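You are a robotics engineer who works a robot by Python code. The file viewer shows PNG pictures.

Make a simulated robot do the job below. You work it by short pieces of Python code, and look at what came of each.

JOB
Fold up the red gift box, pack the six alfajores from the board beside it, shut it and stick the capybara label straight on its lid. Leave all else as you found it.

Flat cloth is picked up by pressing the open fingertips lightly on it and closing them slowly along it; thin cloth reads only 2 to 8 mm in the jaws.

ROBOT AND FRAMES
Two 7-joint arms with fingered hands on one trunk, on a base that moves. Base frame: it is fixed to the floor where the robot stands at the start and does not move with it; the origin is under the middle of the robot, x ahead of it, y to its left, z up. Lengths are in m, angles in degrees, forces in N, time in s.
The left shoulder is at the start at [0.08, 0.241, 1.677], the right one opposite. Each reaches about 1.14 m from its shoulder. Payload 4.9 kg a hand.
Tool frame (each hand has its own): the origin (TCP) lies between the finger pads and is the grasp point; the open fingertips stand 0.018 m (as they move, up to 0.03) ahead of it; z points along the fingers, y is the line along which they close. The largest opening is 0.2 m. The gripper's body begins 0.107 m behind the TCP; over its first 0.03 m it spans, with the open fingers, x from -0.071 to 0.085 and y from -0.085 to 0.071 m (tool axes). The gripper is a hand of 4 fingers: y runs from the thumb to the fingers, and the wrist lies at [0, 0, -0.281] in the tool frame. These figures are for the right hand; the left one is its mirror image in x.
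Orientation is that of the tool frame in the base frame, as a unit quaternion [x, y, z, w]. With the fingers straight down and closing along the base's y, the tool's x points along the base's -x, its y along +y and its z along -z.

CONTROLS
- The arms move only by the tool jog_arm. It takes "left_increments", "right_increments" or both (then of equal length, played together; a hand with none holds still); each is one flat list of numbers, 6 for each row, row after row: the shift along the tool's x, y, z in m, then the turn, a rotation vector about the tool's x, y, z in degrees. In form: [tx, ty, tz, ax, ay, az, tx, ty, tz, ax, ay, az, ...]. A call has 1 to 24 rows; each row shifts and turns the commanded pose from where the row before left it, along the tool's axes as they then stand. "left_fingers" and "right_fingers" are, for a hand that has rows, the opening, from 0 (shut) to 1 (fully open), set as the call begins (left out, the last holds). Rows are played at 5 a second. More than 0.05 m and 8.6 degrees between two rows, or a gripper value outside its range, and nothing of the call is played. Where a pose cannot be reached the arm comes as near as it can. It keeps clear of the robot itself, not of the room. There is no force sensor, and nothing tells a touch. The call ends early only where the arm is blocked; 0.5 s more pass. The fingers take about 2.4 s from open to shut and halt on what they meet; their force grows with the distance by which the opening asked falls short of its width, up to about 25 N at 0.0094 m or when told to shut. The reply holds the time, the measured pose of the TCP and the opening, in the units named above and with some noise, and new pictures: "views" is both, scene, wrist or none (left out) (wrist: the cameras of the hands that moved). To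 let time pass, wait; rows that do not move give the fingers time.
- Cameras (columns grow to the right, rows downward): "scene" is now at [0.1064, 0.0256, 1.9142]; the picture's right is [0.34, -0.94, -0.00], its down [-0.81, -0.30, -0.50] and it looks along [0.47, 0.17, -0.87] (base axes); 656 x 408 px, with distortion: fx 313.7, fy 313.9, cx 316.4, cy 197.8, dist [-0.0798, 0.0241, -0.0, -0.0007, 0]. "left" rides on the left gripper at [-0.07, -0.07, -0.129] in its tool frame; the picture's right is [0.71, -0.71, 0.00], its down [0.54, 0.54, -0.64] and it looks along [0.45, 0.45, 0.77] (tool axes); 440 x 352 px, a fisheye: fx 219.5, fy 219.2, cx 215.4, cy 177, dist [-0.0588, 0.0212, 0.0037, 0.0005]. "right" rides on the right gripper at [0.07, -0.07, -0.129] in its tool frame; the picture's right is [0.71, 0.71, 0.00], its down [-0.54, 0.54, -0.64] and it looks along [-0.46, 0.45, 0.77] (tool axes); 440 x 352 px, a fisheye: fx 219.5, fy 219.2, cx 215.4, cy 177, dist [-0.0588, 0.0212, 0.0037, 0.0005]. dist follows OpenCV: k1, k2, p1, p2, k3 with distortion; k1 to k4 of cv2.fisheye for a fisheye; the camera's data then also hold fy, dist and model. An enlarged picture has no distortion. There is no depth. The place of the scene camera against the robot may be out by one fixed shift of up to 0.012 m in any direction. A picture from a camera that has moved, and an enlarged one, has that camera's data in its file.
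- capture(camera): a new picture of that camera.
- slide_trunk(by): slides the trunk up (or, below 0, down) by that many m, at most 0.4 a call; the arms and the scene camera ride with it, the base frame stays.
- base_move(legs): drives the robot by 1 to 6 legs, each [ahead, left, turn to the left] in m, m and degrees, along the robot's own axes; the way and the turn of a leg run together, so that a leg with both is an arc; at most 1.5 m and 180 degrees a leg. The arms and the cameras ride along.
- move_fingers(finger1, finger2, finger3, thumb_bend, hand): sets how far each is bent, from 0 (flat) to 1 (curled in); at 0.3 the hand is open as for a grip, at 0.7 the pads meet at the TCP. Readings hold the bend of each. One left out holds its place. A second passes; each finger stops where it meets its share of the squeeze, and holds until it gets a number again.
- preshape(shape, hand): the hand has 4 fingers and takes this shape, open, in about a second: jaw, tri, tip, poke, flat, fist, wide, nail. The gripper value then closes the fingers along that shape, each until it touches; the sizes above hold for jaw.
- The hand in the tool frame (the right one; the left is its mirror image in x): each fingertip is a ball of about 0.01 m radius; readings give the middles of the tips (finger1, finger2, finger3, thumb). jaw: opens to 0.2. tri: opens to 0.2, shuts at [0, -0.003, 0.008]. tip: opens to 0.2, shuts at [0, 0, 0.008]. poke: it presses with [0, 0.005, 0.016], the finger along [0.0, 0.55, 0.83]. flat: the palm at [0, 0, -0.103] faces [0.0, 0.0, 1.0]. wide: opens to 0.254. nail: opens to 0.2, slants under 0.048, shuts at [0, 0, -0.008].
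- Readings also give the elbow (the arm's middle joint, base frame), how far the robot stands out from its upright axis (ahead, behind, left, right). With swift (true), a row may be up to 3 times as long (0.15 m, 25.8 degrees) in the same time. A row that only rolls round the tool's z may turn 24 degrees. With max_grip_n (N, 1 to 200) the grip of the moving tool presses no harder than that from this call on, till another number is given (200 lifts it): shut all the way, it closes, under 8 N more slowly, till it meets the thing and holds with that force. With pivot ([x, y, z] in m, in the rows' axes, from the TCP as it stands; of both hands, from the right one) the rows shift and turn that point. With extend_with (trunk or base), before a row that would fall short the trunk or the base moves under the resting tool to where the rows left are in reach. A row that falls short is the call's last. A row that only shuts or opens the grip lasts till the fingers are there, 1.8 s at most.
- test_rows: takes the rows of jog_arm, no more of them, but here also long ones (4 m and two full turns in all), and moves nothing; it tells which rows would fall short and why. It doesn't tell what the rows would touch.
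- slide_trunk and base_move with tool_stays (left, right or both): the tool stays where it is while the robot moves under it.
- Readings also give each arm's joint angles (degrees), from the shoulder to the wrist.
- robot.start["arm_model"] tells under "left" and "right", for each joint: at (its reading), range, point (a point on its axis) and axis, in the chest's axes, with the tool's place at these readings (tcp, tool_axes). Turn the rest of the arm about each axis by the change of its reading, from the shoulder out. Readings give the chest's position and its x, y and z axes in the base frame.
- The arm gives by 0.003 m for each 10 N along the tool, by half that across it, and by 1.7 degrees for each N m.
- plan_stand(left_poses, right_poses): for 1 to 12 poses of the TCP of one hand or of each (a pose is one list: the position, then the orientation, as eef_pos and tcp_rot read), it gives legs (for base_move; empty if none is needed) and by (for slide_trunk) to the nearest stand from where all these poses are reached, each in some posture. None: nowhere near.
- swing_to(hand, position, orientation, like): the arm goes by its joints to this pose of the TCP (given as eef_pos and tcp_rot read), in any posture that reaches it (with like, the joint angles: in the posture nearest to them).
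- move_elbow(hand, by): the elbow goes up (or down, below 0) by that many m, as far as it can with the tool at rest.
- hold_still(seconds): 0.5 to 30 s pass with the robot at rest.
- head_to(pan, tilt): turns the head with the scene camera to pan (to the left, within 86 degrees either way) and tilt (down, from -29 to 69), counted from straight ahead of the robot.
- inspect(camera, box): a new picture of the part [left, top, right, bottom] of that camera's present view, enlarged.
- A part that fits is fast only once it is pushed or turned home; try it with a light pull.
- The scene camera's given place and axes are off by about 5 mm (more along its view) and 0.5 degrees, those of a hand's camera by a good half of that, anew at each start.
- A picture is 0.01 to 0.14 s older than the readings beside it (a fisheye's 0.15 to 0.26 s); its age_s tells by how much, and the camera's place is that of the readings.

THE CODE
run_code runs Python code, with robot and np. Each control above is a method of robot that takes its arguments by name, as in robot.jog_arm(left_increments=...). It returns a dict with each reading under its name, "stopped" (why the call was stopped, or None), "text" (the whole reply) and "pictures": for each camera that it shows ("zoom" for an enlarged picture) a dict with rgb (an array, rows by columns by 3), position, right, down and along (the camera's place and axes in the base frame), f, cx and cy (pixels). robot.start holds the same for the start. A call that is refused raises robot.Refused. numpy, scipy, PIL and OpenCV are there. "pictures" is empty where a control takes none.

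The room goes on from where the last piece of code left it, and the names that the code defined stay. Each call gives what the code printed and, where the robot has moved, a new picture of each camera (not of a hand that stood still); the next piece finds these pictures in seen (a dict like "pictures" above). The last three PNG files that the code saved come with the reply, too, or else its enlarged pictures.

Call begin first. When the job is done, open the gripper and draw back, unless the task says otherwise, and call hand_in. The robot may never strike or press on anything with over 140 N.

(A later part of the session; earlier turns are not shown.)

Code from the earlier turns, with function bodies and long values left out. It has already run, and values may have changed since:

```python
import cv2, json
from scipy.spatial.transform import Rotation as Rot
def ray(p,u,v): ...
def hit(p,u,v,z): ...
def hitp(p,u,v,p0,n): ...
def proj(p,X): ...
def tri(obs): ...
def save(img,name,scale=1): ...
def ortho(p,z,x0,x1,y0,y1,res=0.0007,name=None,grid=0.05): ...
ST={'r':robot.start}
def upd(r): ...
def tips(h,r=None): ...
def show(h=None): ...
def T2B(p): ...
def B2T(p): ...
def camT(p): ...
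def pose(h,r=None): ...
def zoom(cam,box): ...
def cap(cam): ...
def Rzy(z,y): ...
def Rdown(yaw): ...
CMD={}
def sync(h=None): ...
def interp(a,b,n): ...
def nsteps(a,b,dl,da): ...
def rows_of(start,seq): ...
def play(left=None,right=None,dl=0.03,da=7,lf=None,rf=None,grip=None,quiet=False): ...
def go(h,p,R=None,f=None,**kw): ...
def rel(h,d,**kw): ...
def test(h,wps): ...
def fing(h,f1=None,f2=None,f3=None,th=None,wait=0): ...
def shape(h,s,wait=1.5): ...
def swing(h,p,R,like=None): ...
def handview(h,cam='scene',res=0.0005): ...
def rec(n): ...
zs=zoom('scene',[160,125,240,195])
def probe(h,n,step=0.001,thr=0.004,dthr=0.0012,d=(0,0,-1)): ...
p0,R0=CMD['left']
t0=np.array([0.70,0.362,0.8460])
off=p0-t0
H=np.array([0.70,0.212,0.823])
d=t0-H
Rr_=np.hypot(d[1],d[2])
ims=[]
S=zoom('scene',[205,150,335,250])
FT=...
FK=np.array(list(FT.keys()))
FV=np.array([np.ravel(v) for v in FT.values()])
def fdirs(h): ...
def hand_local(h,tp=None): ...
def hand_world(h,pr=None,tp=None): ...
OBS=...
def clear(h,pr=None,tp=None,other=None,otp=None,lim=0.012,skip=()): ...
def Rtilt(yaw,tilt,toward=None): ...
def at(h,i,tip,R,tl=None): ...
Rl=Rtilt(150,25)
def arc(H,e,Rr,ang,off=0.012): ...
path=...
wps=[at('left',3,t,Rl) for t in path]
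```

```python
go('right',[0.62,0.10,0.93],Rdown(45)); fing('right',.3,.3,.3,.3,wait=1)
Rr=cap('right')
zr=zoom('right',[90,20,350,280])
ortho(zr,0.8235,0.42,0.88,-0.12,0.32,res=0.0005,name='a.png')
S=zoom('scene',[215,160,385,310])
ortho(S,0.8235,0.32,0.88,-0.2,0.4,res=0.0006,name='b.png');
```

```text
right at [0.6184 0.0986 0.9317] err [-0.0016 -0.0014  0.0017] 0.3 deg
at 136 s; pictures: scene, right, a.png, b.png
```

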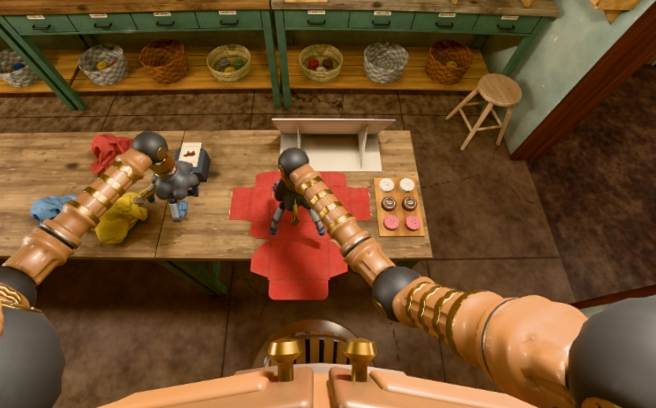

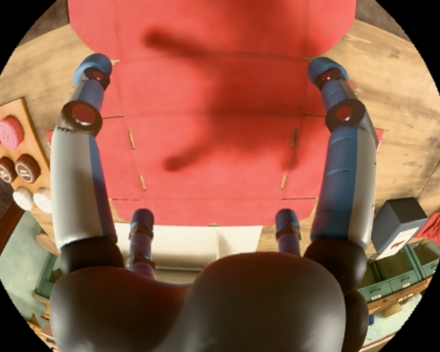

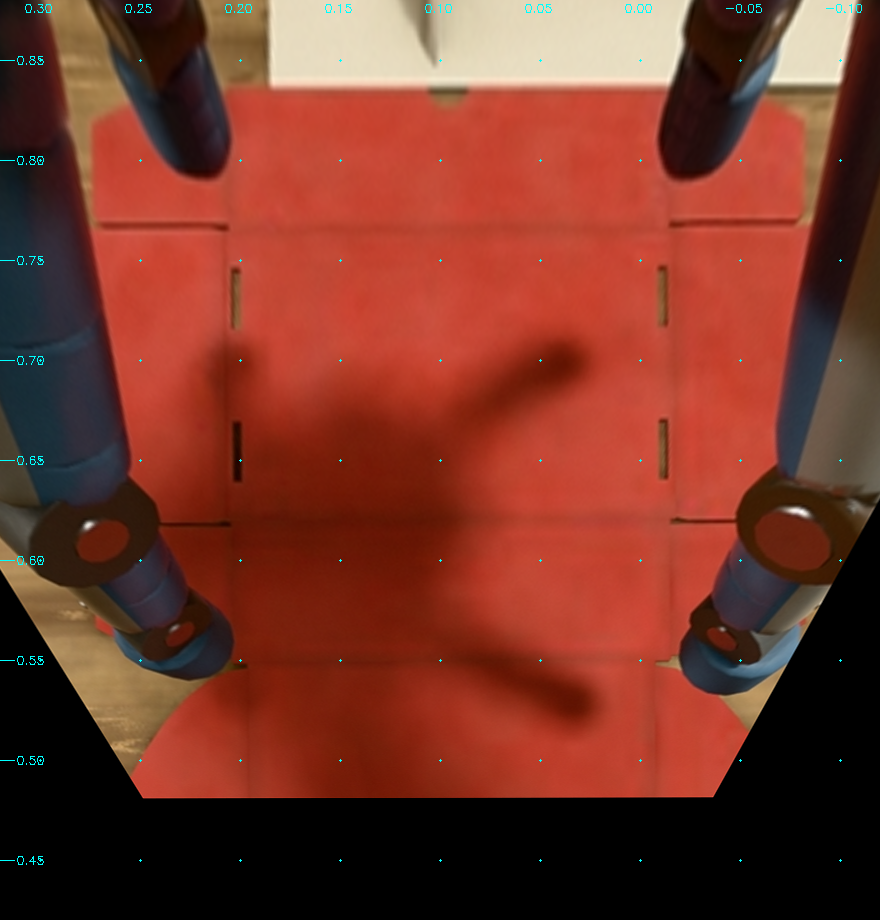

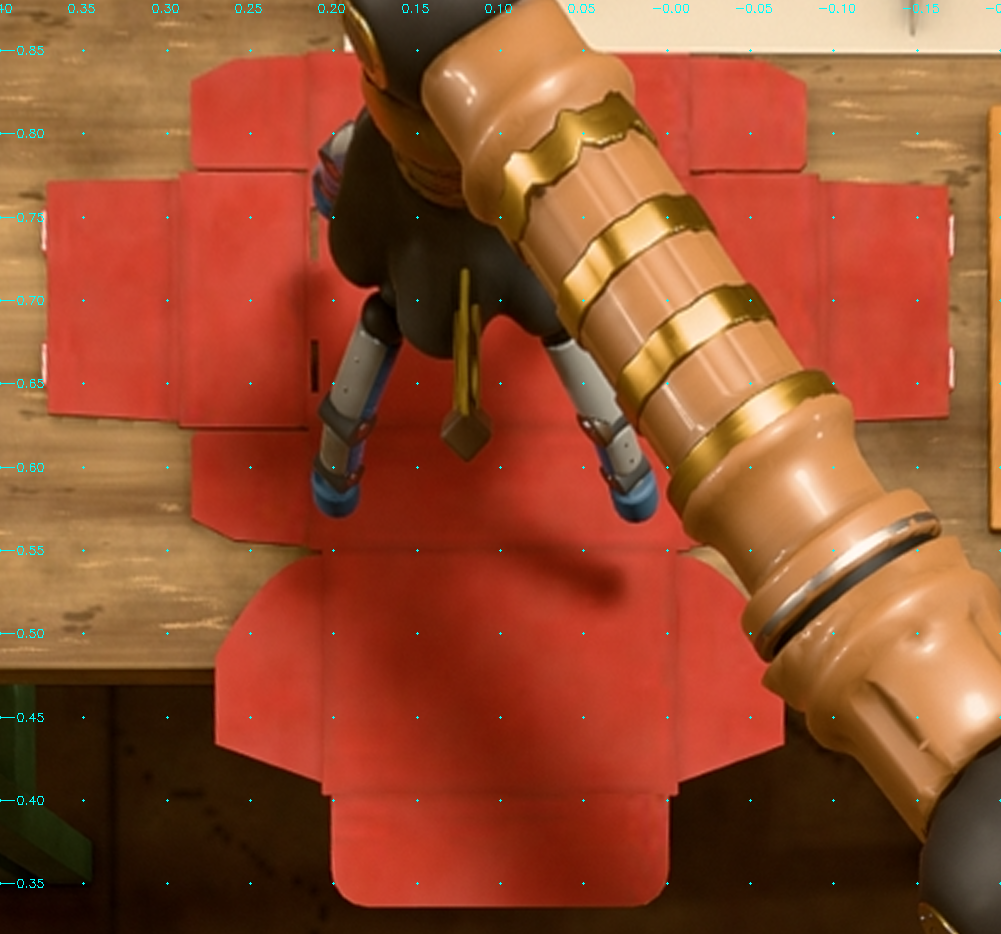

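```python
VIEWS=[]
def grab(h):
    upd(robot.hold_still(seconds=0.5))
    for box in ([100,10,340,250],):
        z=zoom(h,box); z['cam']=h; z['pose']=pose(h); VIEWS.append(z)
shape('left','jaw',0)
for p,yaw in [([0.66,-0.05,0.95],45),([0.66,-0.15,0.95],-45),([0.68,-0.2,1.05],0),([0.66,-0.2,0.93],90),([0.66,-0.12,1.05],135),([0.62,-0.05,1.08],45),([0.7,-0.1,0.93],-100),([0.66,-0.22,0.93],20)]:
    go('right',p,Rdown(yaw),quiet=True); grab('right')
go('right',[0.6,-0.42,1.05],Rdown(45),quiet=True)
for p,yaw in [([0.66,0.3,0.95],-45),([0.66,0.25,1.05],-90),([0.66,0.2,0.93],-130),([0.66,0.15,1.05],-45),([0.66,0.25,0.93],0),([0.68,0.3,1.03],45),([0.66,0.28,0.95],135),([0.64,0.0,0.98],-45)]:
    go('left',p,Rdown(yaw),quiet=True); grab('left')
go('left',[0.55,0.55,1.05],Rdown(45),quiet=True)
for box in ([220,130,330,260],[320,130,440,260],[265,150,385,300],[200,110,440,310]):
    z=zoom('scene',box); z['cam']='scene'; VIEWS.append(z)
ims=[ortho(v,0.823,0.42,0.92,-0.4,0.5,res=0.002,grid=0) for v in VIEWS]
save(np.vstack([np.hstack(ims[i:i+4]) for i in range(0,20,4)]),'a.png')
```

```text
left at [0.6519 0.1448 0.9664] err [ 0.0104  0.1232 -0.0113] 79.6 deg

Traceback (most recent call last):
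  File "code25", line 12, in <module>
    go('left',p,Rdown(yaw),quiet=True); grab('left')
    ~~^^^^^^^^^^^^^^^^^^^^^^^^^^^^^^^^
  File "code8", line 61, in go
    return play(**{h:[(p,R)],h[0]+'f':f},**kw)
  File "code8", line 58, in play
    raise RuntimeError('move fell short')
RuntimeError: move fell short
at 192 s; pictures: scene, right, left, 212_zoom.png, 215_zoom.png, 218_zoom.png
```

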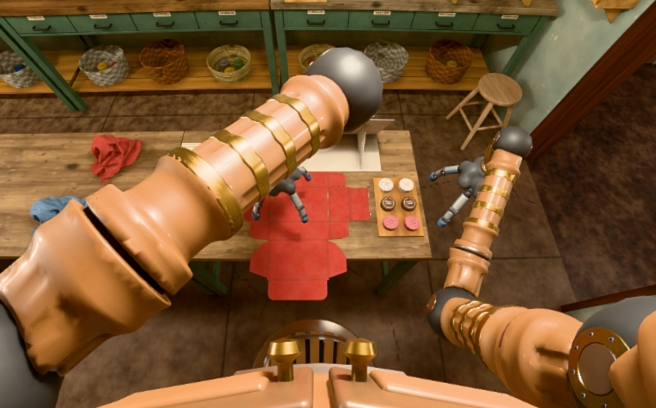

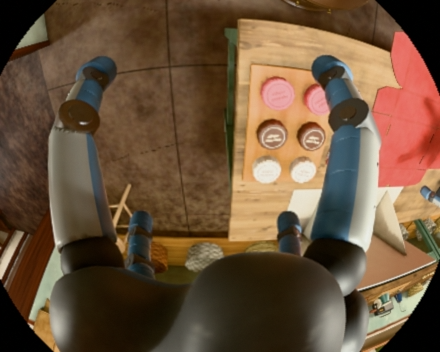

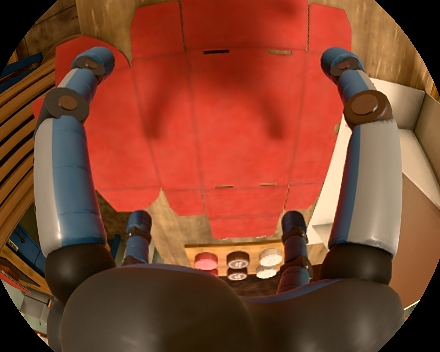

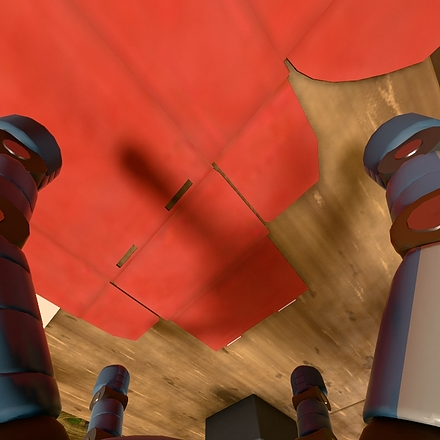

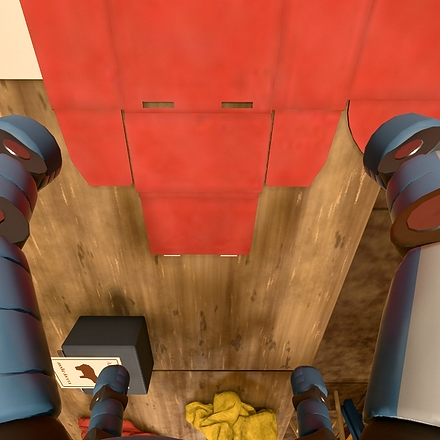

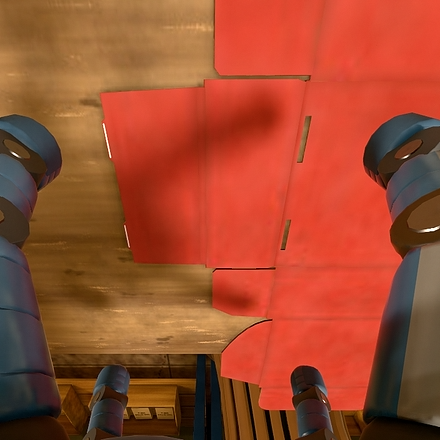

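```python
show('left'); print(ST['r']['left_elbow'],ST['r']['chest position'])
play(left=[([0.65,0.2,1.0],Rdown(180)),([0.62,0.3,1.03],Rdown(110)),([0.58,0.5,1.05],Rdown(45))])
show('left'); print(ST['r']['left_elbow'])
for box in ([220,130,330,260],[320,130,440,260],[265,150,385,300],[200,110,440,310]):
    z=zoom('scene',box); z['cam']='scene'; VIEWS.append(z)
ims=[ortho(v,0.823,0.42,0.92,-0.4,0.5,res=0.002,grid=0) for v in VIEWS]; ims.append(ims[-1]*0)
save(np.vstack([np.hstack(ims[i:i+4]) for i in range(0,20,4)]),'a.png')
```

```text
left p [0.6519 0.1448 0.9664] z [ 0.006 -0.002 -1.   ] y [-0.748 -0.664 -0.003] gap 0.1997 bend [0.3, 0.3, 0.3, 0.3] q [-41.0, 84.2, 146.9, 85.9, -84.8, -32.9, 170.7]
[0.4651, -0.0601, 1.5986] [0.0542, 0.0276, 1.6778]
left at [0.5789 0.5029 1.0513] err [-0.0011  0.0029  0.0013] 0.2 deg
left p [0.5789 0.5029 1.0513] z [ 0.001  0.002 -1.   ] y [0.705 0.709 0.002] gap 0.1997 bend [0.3, 0.3, 0.3, 0.3] q [-35.0, 48.0, 102.2, 101.2, -46.4, -88.5, -26.2]
[0.4264, 0.0631, 1.3684]
at 198 s; pictures: scene, left, a.png
```

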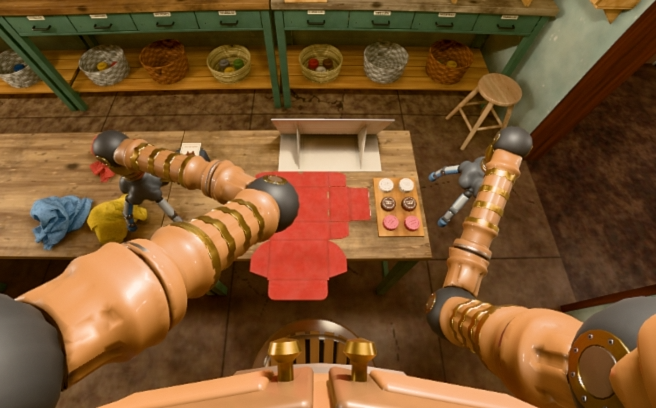

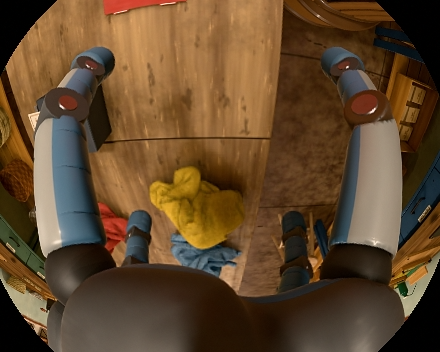

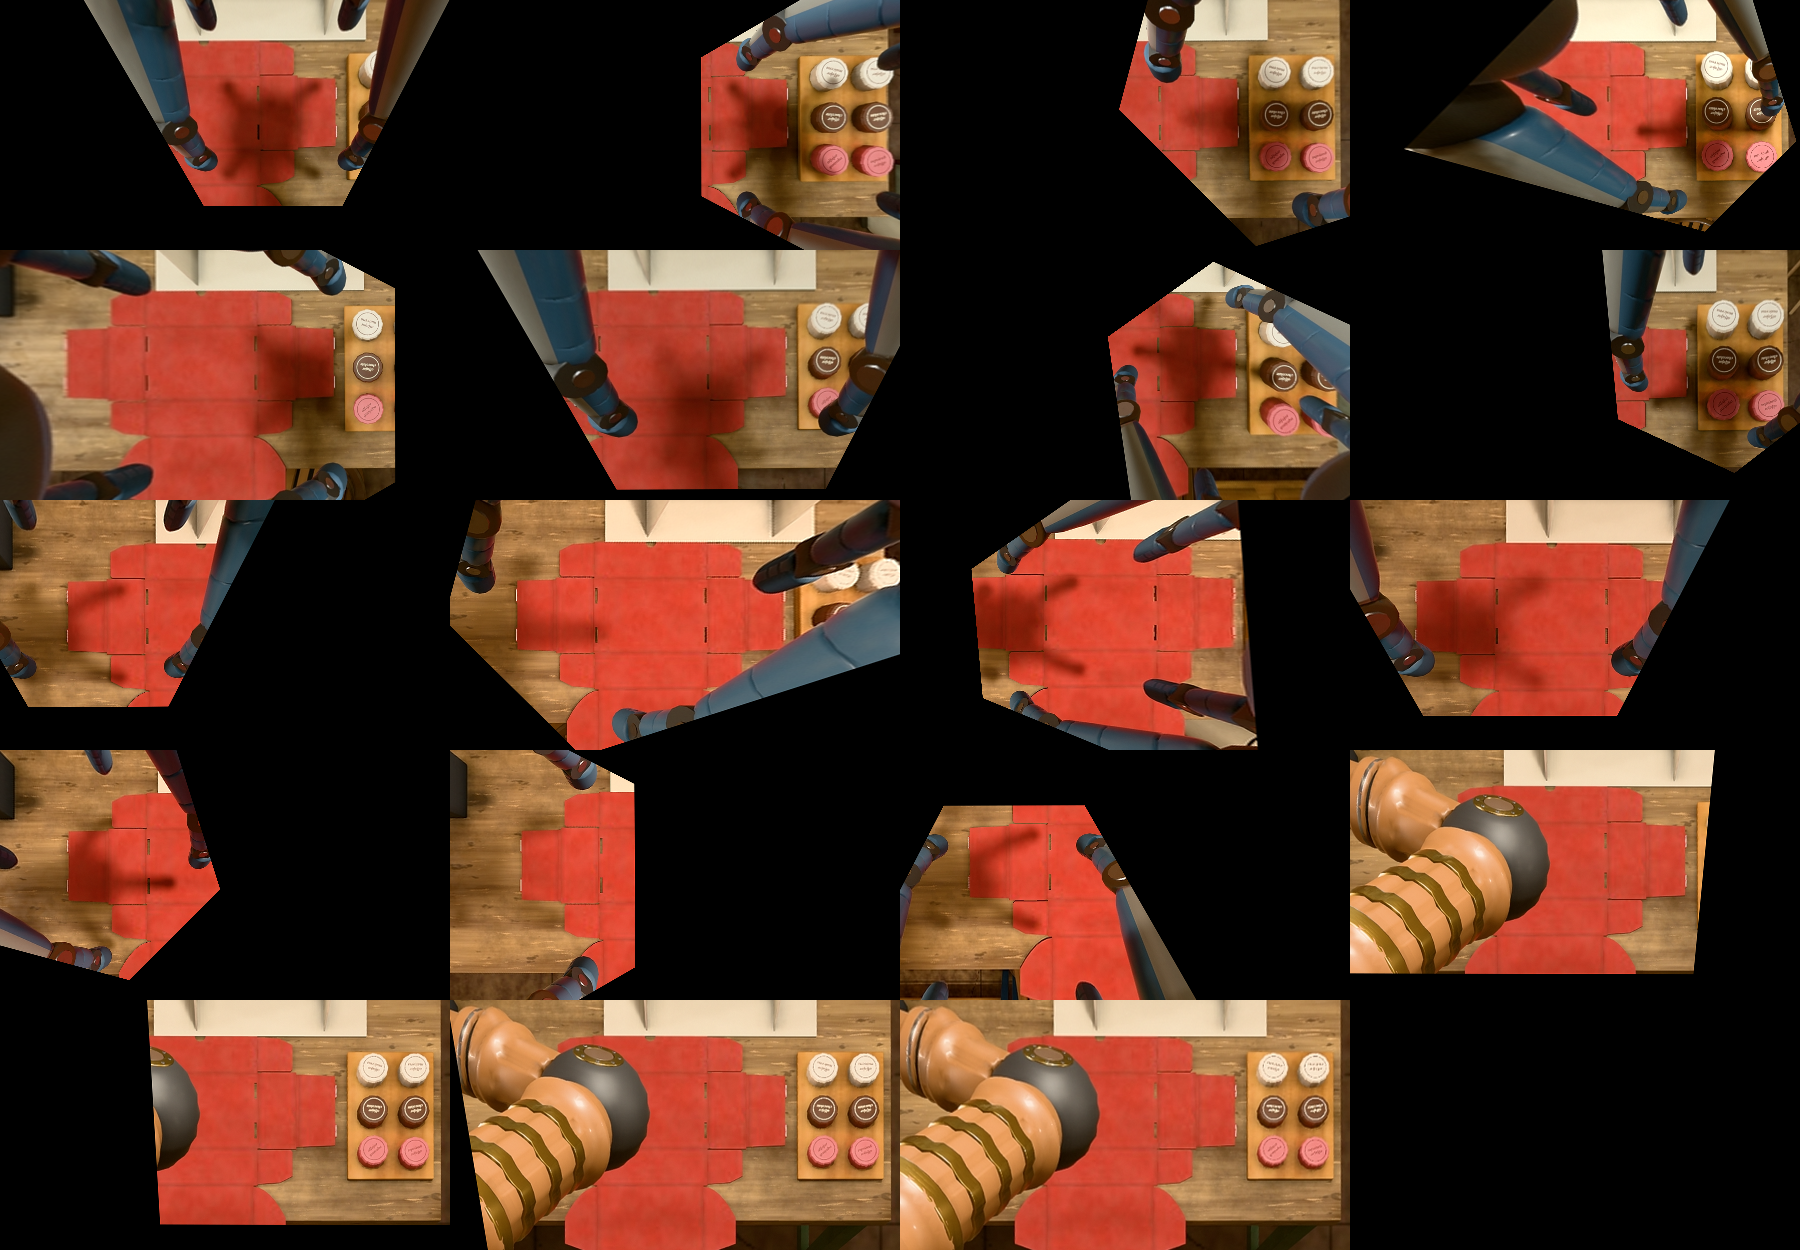

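```python
upd(robot.move_elbow(hand='left',by=-0.3)); sync('left'); show('left'); print(ST['r']['left_elbow'])
VIEWS=VIEWS[:15]
for box in ([220,150,330,260],[300,150,410,260],[240,200,365,310],[215,150,385,310]):
    z=zoom('scene',box); z['cam']='scene'; VIEWS.append(z)
def redmask(im):
    f=im.astype(np.float32)+1; return np.clip(((f[...,0]/(f[...,1]+f[...,0]))-0.62)/0.10,0,1)
res=0.0005; X1,Y1=0.92,0.45
O=[ortho(v,0.823,0.30,X1,-0.25,Y1,res=res,grid=0) for v in VIEWS]
M=[redmask(o) for o in O]
save(np.hstack([M[-1][::2,::2]*255,M[9][::2,::2]*255]),'a.png')
```

```text
left p [0.58   0.5034 1.051 ] z [-0.007  0.004 -1.   ] y [ 0.707  0.707 -0.002] gap 0.1997 bend [0.3, 0.3, 0.3, 0.3] q [-22.6, 12.9, 57.4, 101.0, -11.6, -107.7, 7.6]
[0.283, 0.2257, 1.2484]
at 201 s; pictures: scene, a.png
```

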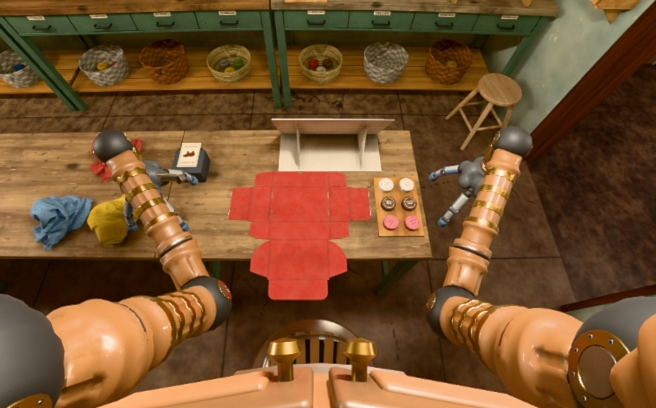

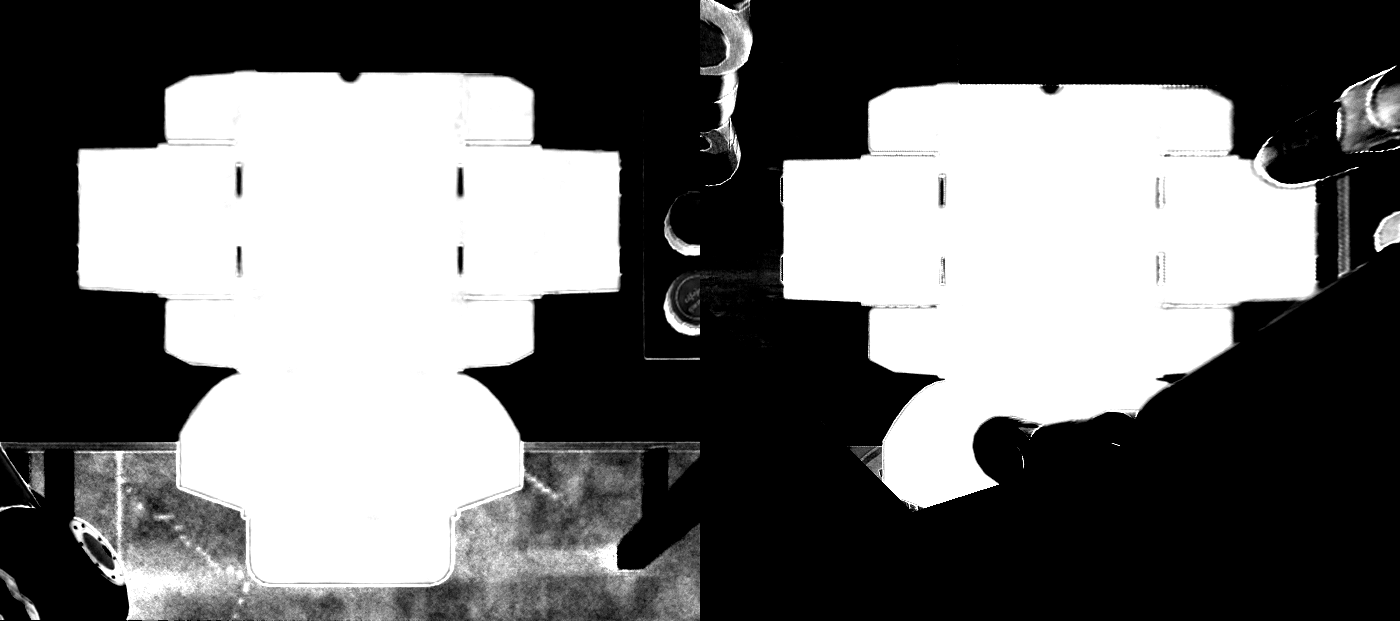

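```python
from scipy.optimize import least_squares
def redmask(im):
    f=cv2.GaussianBlur(im.astype(np.float32),(0,0),1.5)+3; return np.clip(((f[...,0]/(f[...,1]+f[...,0]))-0.64)/0.10,0,1)
M=[redmask(o) for o in O]
LM=[(79,150),(80,288),(165,92),(165,146),(165,296),(165,351),(239,180),(239,261),(350,77),(460,182),(460,261),(534,95),(534,148),(534,297),(534,353),(620,153),(619,290),(235,371),(463,371)]
ref=M[-1]; obs=[]
for li,(cx,cy) in enumerate(LM):
    cx*=2;cy*=2; w=42
    T=ref[cy-w:cy+w+1,cx-w:cx+w+1]
    for vi,m in enumerate(M):
        s=36; y0,x0=cy-w-s,cx-w-s
        Rm=cv2.matchTemplate(m[y0:cy+w+s+1,x0:cx+w+s+1],T,cv2.TM_CCOEFF_NORMED)
        _,mx,_,loc=cv2.minMaxLoc(Rm)
        slot=li in (6,7,9,10)
        if mx>(0.75 if slot else 0.95) and 0<loc[0]<2*s and 0<loc[1]<2*s:
            px,py=x0+loc[0]+w,y0+loc[1]+w
            if O[vi][py-w:py+w,px-w:px+w].sum(2).min()==0 and (O[vi][py-w:py+w,px-w:px+w].sum(2)==0).mean()>0.01: continue
            obs.append((vi,li,np.array([X1-py*res,Y1-px*res,0.823])))
print(len(obs),[sum(o[0]==i for o in obs) for i in range(len(M))])
CI={'left':0,'right':1,'scene':2}
def caxes(v): return np.stack([v['right'],v['down'],v['along']],1)
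def resid(x,ret=False):
    zt=x[18]; P=np.c_[x[19:].reshape(-1,2),np.full(len(LM),zt)]; out=[]
    for vi,li,Xo in obs:
        v=VIEWS[vi]; c=x[6*CI[v['cam']]:][:6]; A=caxes(v)
        dcam=A.T@(Xo-v['position']); o=v['position']+A@c[:3]; d=A@Rot.from_rotvec(c[3:]).apply(dcam)
        out+=list((o+d*(zt-o[2])/d[2]-P[li])[:2]/0.001)
    if ret: return np.array(out).reshape(-1,2)
    pri=list(x[0:3]/0.004)+list(x[3:6]/0.007)+list(x[6:9]/0.004)+list(x[9:12]/0.007)+list(x[12:15]/0.01)+list(x[15:18]/0.01)+[(zt-0.8235)/0.002]
    return np.array(out+pri)
x0=np.r_[np.zeros(18),0.823,np.array([[X1-2*cy*res,Y1-2*cx*res] for cx,cy in LM]).ravel()]
sol=least_squares(resid,x0,loss='soft_l1',x_scale=0.001)
x=sol.x
for k,i in CI.items(): print(k,x[6*i:6*i+3],np.degrees(x[6*i+3:6*i+6]))
print('z',x[18]); print(x[19:].reshape(-1,2))
rr=resid(x,True); print('rms',np.sqrt((rr**2).mean()),np.median(np.abs(rr)))
for i in range(len(M)):
    k=[j for j,o in enumerate(obs) if o[0]==i]
    if k: print(i,VIEWS[i]['cam'],len(k),rr[k].mean(0).round(1),rr[k].std(0).round(1))
```

```text
197 [9, 4, 7, 7, 19, 10, 8, 1, 10, 16, 10, 13, 9, 9, 8, 17, 11, 10, 19]
left [-0.0025  0.0019  0.0035] [-0.2577  0.1394 -0.2375]
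right [-0.0008  0.002  -0.0067] [0.2425 0.2064 0.133 ]
scene [ 0.0037 -0.0079  0.0118] [-0.6254  0.0175 -0.4476]
z 0.8231962816130712
[[ 0.76    0.363 ]
 [ 0.6237  0.3616]
 [ 0.8176  0.2779]
 [ 0.7648  0.2778]
 [ 0.6173  0.2776]
 [ 0.5633  0.2774]
 [ 0.7321  0.2043]
 [ 0.6522  0.2041]
 [ 0.8341  0.0959]
 [ 0.732  -0.0131]
 [ 0.6542 -0.0137]
 [ 0.8176 -0.0861]
 [ 0.7657 -0.0866]
 [ 0.6194 -0.0878]
 [ 0.5645 -0.0883]
 [ 0.7615 -0.1714]
 [ 0.627  -0.1715]
 [ 0.5443  0.208 ]
 [ 0.5458 -0.0184]]
rms 0.9704145126479327 0.391753508183601
0 right 9 [ 0.3 -1.1] [0.4 0.7]
1 right 4 [ 0.9 -0.5] [0.3 0.5]
2 right 7 [-0.3 -0.1] [0.5 0.9]
3 right 7 [-0.6 -0.3] [0.4 0.5]
4 right 19 [0.2 0.6] [1.1 1.1]
5 right 10 [-0.   0.3] [1.5 0.8]
6 right 8 [ 0.5 -0.4] [1.  0.8]
7 right 1 [-0.6  0.9] [0. 0.]
8 left 10 [-0.4  0.1] [0.5 0.6]
9 left 16 [ 0.3 -1. ] [2.9 0.8]
10 left 10 [0.4 0.4] [0.3 0.4]
11 left 13 [0.2 0.2] [0.6 0.6]
12 left 9 [-0.   1.1] [0.3 0.5]
13 left 9 [ 0.2 -0.8] [0.4 0.2]
14 left 8 [-0.3  0.4] [1.3 0.6]
15 scene 17 [-0.1 -0. ] [0.3 0.3]
16 scene 11 [-0.1 -0.1] [0.2 0.2]
17 scene 10 [ 0.1 -0.1] [0.2 0.3]
18 scene 19 [0.1 0.1] [0.2 0.3]
at 201 s; pictures: none, as the robot has not moved
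```

```python
CAL={k:x[6*i:6*i+6].copy() for k,i in CI.items()}
def fixcam(v,cam):
    c=CAL[cam]; A=caxes(v); q=dict(v); q['position']=v['position']+A@c[:3]; A2=A@Rot.from_rotvec(c[3:]).as_matrix()
    q['right'],q['down'],q['along']=A2[:,0],A2[:,1],A2[:,2]; return q
def zoom(cam,box): return fixcam(camT(robot.inspect(camera=cam,box=[int(round(x)) for x in box])['pictures']['zoom']),cam)
def cap(cam): return fixcam(camT(robot.capture(camera=cam)['pictures'][cam]),cam)
def look(cam,X,half=60,aspect=None):
    S=cap(cam); c=proj(S,X)[0]; H_,W_=S['rgb'].shape[:2]
    hx=half*(1.6 if cam=='scene' else 1); hy=half
    cx=np.clip(c[0],hx,W_-hx); cy=np.clip(c[1],hy,H_-hy)
    return zoom(cam,[cx-hx,cy-hy,cx+hx,cy+hy])
A1=zoom('scene',[220,160,310,250]); 
ortho(fixcam(VIEWS[-1],'scene'),0.8235,0.32,0.88,-0.2,0.4,res=0.0005,name='a.png')
ortho(fixcam(VIEWS[10],'left'),0.8235,0.58,0.84,0.12,0.38,res=0.00025,name='b.png',grid=0.02);
zs_,zl_=fixcam(zs,'scene'),None
J=zoom('scene',[265,110,435,245]); save(J['rgb'],'c.png',1.5)
```

```text
at 201 s; pictures: a.png, b.png, c.png
```

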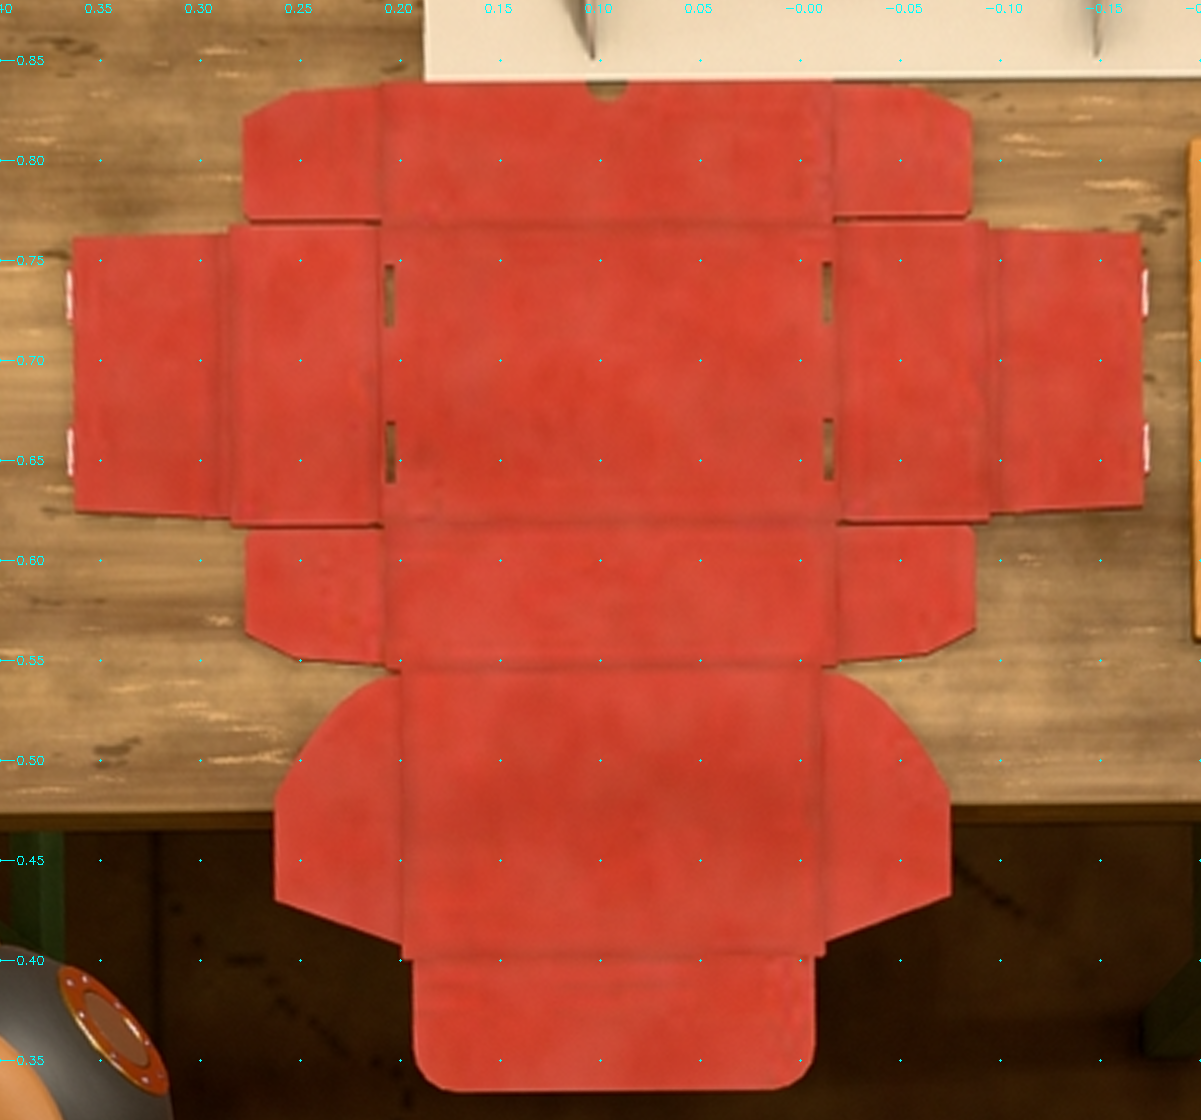

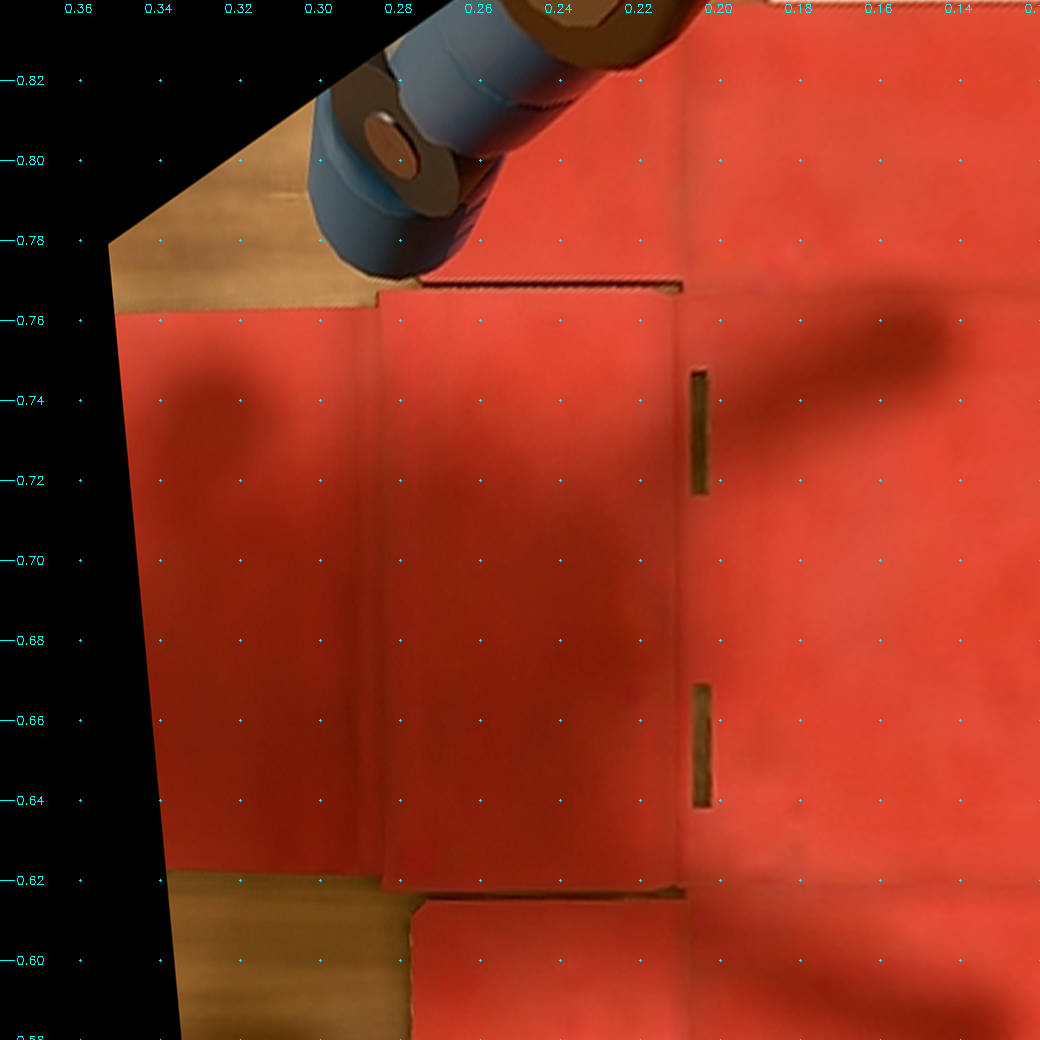

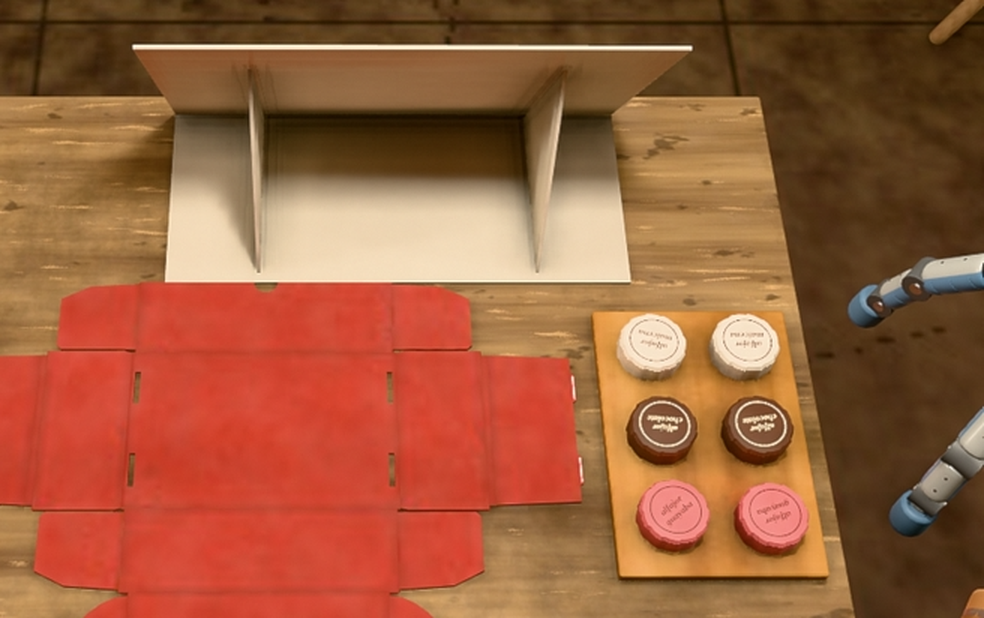

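```python
def outrig(h,th=0.2):
    shape(h,'poke',2); fing(h,th=th,wait=1.5)
    print(h,ST['r'][h+'_fingertips'])
fing('right',.62,.62,.62,.62)
play(right=[([0.54,0.06,0.92],Rdown(45)),([0.515,0.06,0.85],Rdown(45))])
go('right',[0.515,0.06,0.838],dl=0.004)
print(tips('right')[:,2])
outrig('left')
Rl=Rtilt(150,25)
HL=[0.45,0.199,0.823]
path=[[0.44,0.31,0.90],[0.44,0.31,0.803],[0.45,0.246,0.803]]
wps=[at('left',3,t,Rl) for t in path]
for w in wps: print(clear('left',w))
play(left=[([0.45,0.45,1.0],Rdown(100))]+wps[:2]); play(left=wps[2:],dl=0.015)
play(left=[at('left',3,arc(HL,[0,1,0],0.045,a),Rl) for a in range(0,91,10)],dl=0.01)
show('left')
a_=look('scene',[0.47,0.2,0.85],45); save(a_['rgb'],'a.png',1.5)
```

```text
right at [0.5138 0.0595 0.8512] err [-0.0012 -0.0005  0.0012] 0.3 deg
right at [0.513  0.0593 0.8425] err [-0.002  -0.0007  0.0045] 0.3 deg
[0.834  0.835  0.8341 0.8347]
left [[-0.0342, 0.0007, -0.0376], [0.001, 0.0338, -0.0378], [0.034, 0.0, -0.0384], [0.0006, -0.1321, -0.0028]]
{}
{}
{}
left at [0.3376 0.3664 0.7455] err [ 0.     -0.0034  0.0009] 0.6 deg
left at [0.3472 0.3012 0.7454] err [-0.0004 -0.0046  0.0008] 0.4 deg
left at [0.3443 0.2693 0.8054] err [-0.0011 -0.002  -0.0003] 0.5 deg
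left p [0.3443 0.2693 0.8054] z [ 0.368 -0.212 -0.905] y [-0.788  0.446 -0.425] gap 0.1245 bend [0.75, 0.75, 0.75, 0.31] q [4.6, -35.1, 5.2, 97.3, 26.3, -44.9, 126.4]
at 225 s; pictures: scene, right, left, a.png
```

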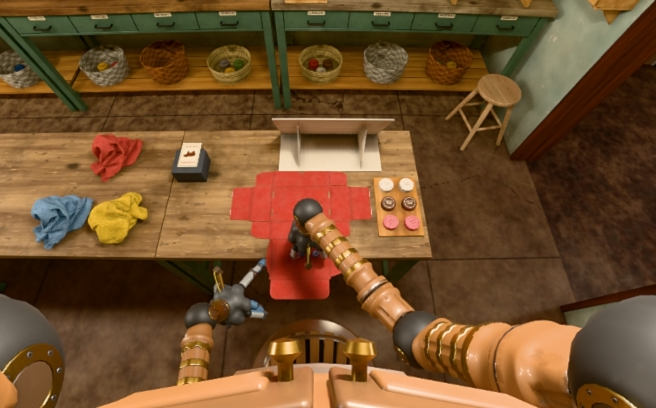

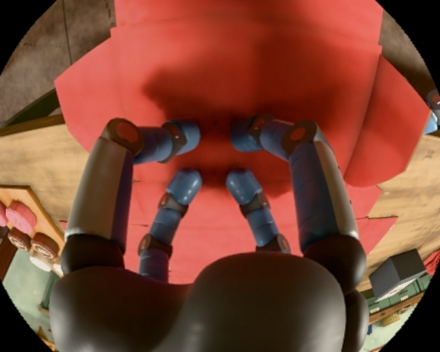

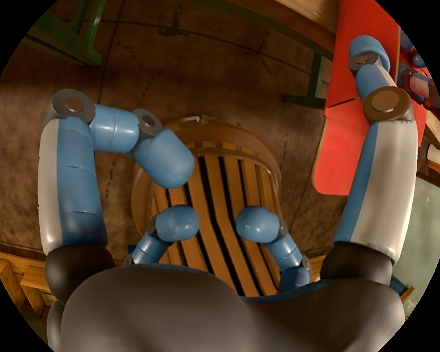

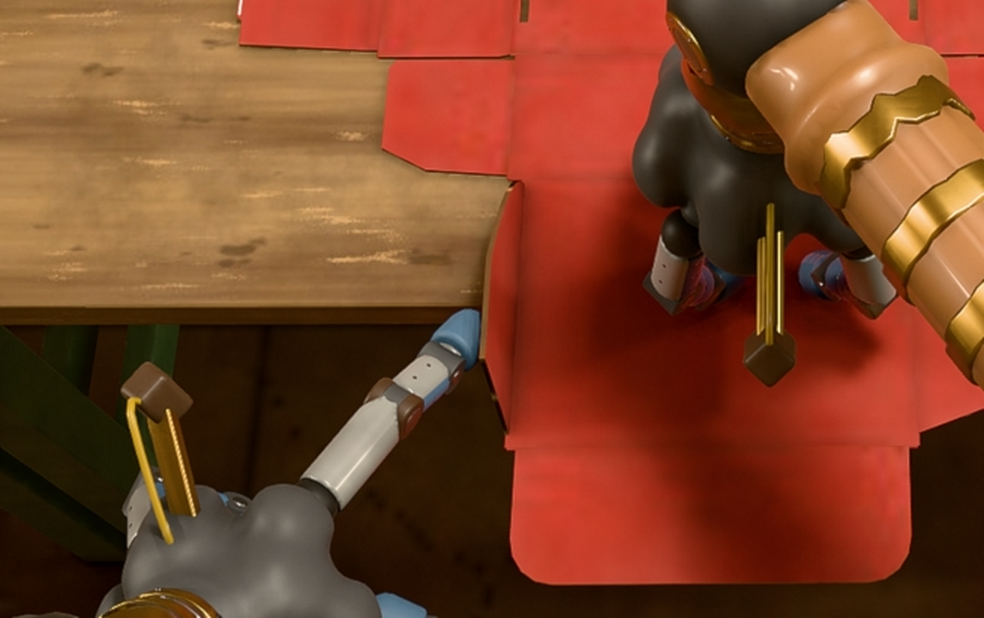

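```python
BOX=dict(u=0.6935,v=0.0960,z=0.8228,yaw=0.3,F=0,B=0,lid=0,tuck=0,dL=0,dR=0,eFL=0,eFR=0,eBL=0,eBR=0,sL=0,sR=0,iL=0,iR=0)
def _T(R=None,t=(0,0,0)):
    M=np.eye(4); M[:3,3]=t
    if R is not None: M[:3,:3]=R
    return M
def _child(M,pos,az,ang):
    # panel frame: x away from hinge, y along hinge, z inner face normal
    return M@_T(Rot.from_euler('z',az,degrees=True).as_matrix(),[pos[0],pos[1],0])@_T(Rot.from_euler('y',-ang,degrees=True).as_matrix())
def panels(b=None,**kw):
    b=dict(b or BOX); b.update(kw); P={}
    M=_T(Rot.from_euler('z',b['yaw'],degrees=True).as_matrix(),[b['u'],b['v'],b['z']])
    rect=lambda l,w:[(0,-w),(l,-w),(l,w),(0,w)]
    P['base']=(M,[(-.0745,-.1145),(.0745,-.1145),(.0745,.1145),(-.0745,.1145)])
    F=_child(M,(.0745,0),0,b['F']); P['F']=(F,rect(.071,.1125))
    B=_child(M,(-.0745,0),180,b['B']); P['B']=(B,rect(.073,.1125))
    ear=[(0,.002),(.066,.002),(.069,.005),(.069,.054),(.045,.066),(0,.069)]
    for nm,W,s in (('eFL',F,1),('eFR',F,-1),('eBL',B,-1),('eBR',B,1)):
        P[nm]=(_child(W,(0,s*.1125),90*s,b[nm]),[(x,-s*y) for x,y in ear])
    Ld=_child(B,(.073,0),0,b['lid']); P['lid']=(Ld,rect(.145,.1055))
    P['tuck']=(_child(Ld,(.145,0),0,b['tuck']),[(0,-.1),(.05,-.1),(.062,-.094),(.067,-.082),(.067,.082),(.062,.094),(.05,.1),(0,.1)])
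    dust=[(0,.002),(.012,.004),(.028,.016),(.047,.036),(.0635,.062),(.0635,.115),(0,.138)]
    for nm,s in (('dL',-1),('dR',1)): P[nm]=(_child(Ld,(0,s*.1055),90*s,b[nm]),[(x,-s*y) for x,y in dust])
    for nm,s in (('L',1),('R',-1)):
        S=_child(M,(0,s*.1145),90*s,b['s'+nm]); P['s'+nm]=(S,rect(.074,.0745))
        Tp=_child(S,(.074,0),0,b['i'+nm]/2); P['t'+nm]=(Tp,rect(.006,.071))
        P['i'+nm]=(_child(Tp,(.006,0),0,b['i'+nm]/2),[(0,-.071),(.073,-.068),(.073,.068),(0,.071)])
    return P
def bpt(nm,x,y,z=0,**kw): return (panels(**kw)[nm][0]@np.array([x,y,z,1.]))[:3]
def overlay(p,name=None,scale=1.5,ticks=(),only=None,**kw):
    im=cv2.resize(np.ascontiguousarray(p['rgb']),None,fx=scale,fy=scale,interpolation=cv2.INTER_CUBIC)
    def pp(X): return (proj(p,X)+0.5)*scale-0.5
    for nm,(M,poly) in panels(**kw).items():
        if only is not None and nm not in only: continue
        poly=np.array(poly); Q=np.vstack([np.linspace(poly[i],poly[(i+1)%len(poly)],6) for i in range(len(poly))])
        W=(M@np.c_[Q,np.zeros(len(Q)),np.ones(len(Q))].T).T[:,:3]
        if ((W-p['position'])@p['along']).min()<0.01: continue
        cv2.polylines(im,[np.round(pp(W)*16).astype(np.int32)],True,(0,255,255),1,cv2.LINE_AA,4)
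    for nm,key,xy,rng in ticks:
        for a in rng:
            k=dict(kw); k[key]=a; q=pp(bpt(nm,*xy,**k))[0]
            if np.abs(q).max()<5000:
                cv2.circle(im,tuple(int(round(t)) for t in q),2,(255,255,0),-1); cv2.putText(im,str(a),(int(q[0])+3,int(q[1])-3),0,0.35,(255,255,255),1)
    if name: save(im,name)
    return im
b_=look('right',[0.45,0.2,0.86],90)
overlay(b_,'a.png',2,ticks=[('dL','dL',(.0635,.115),range(0,131,10))],only=['lid'])
play(left=[at('left',3,[0.44,0.29,0.87],Rl)],dl=0.015)
upd(robot.hold_still(seconds=1))
a_=look('scene',[0.47,0.2,0.85],45); overlay(a_,'b.png',ticks=[('dL','dL',(.0635,.115),range(0,131,10))],only=['lid','B','eBL','tuck'])
b_=look('right',[0.45,0.2,0.86],90)
overlay(b_,'c.png',2,ticks=[('dL','dL',(.0635,.115),range(0,131,10))],only=['lid']);
```

```text
left at [0.3392 0.3454 0.8134] err [ 0.0006 -0.003  -0.0005] 0.5 deg
at 227 s; pictures: scene, right, left, a.png, b.png, c.png
```

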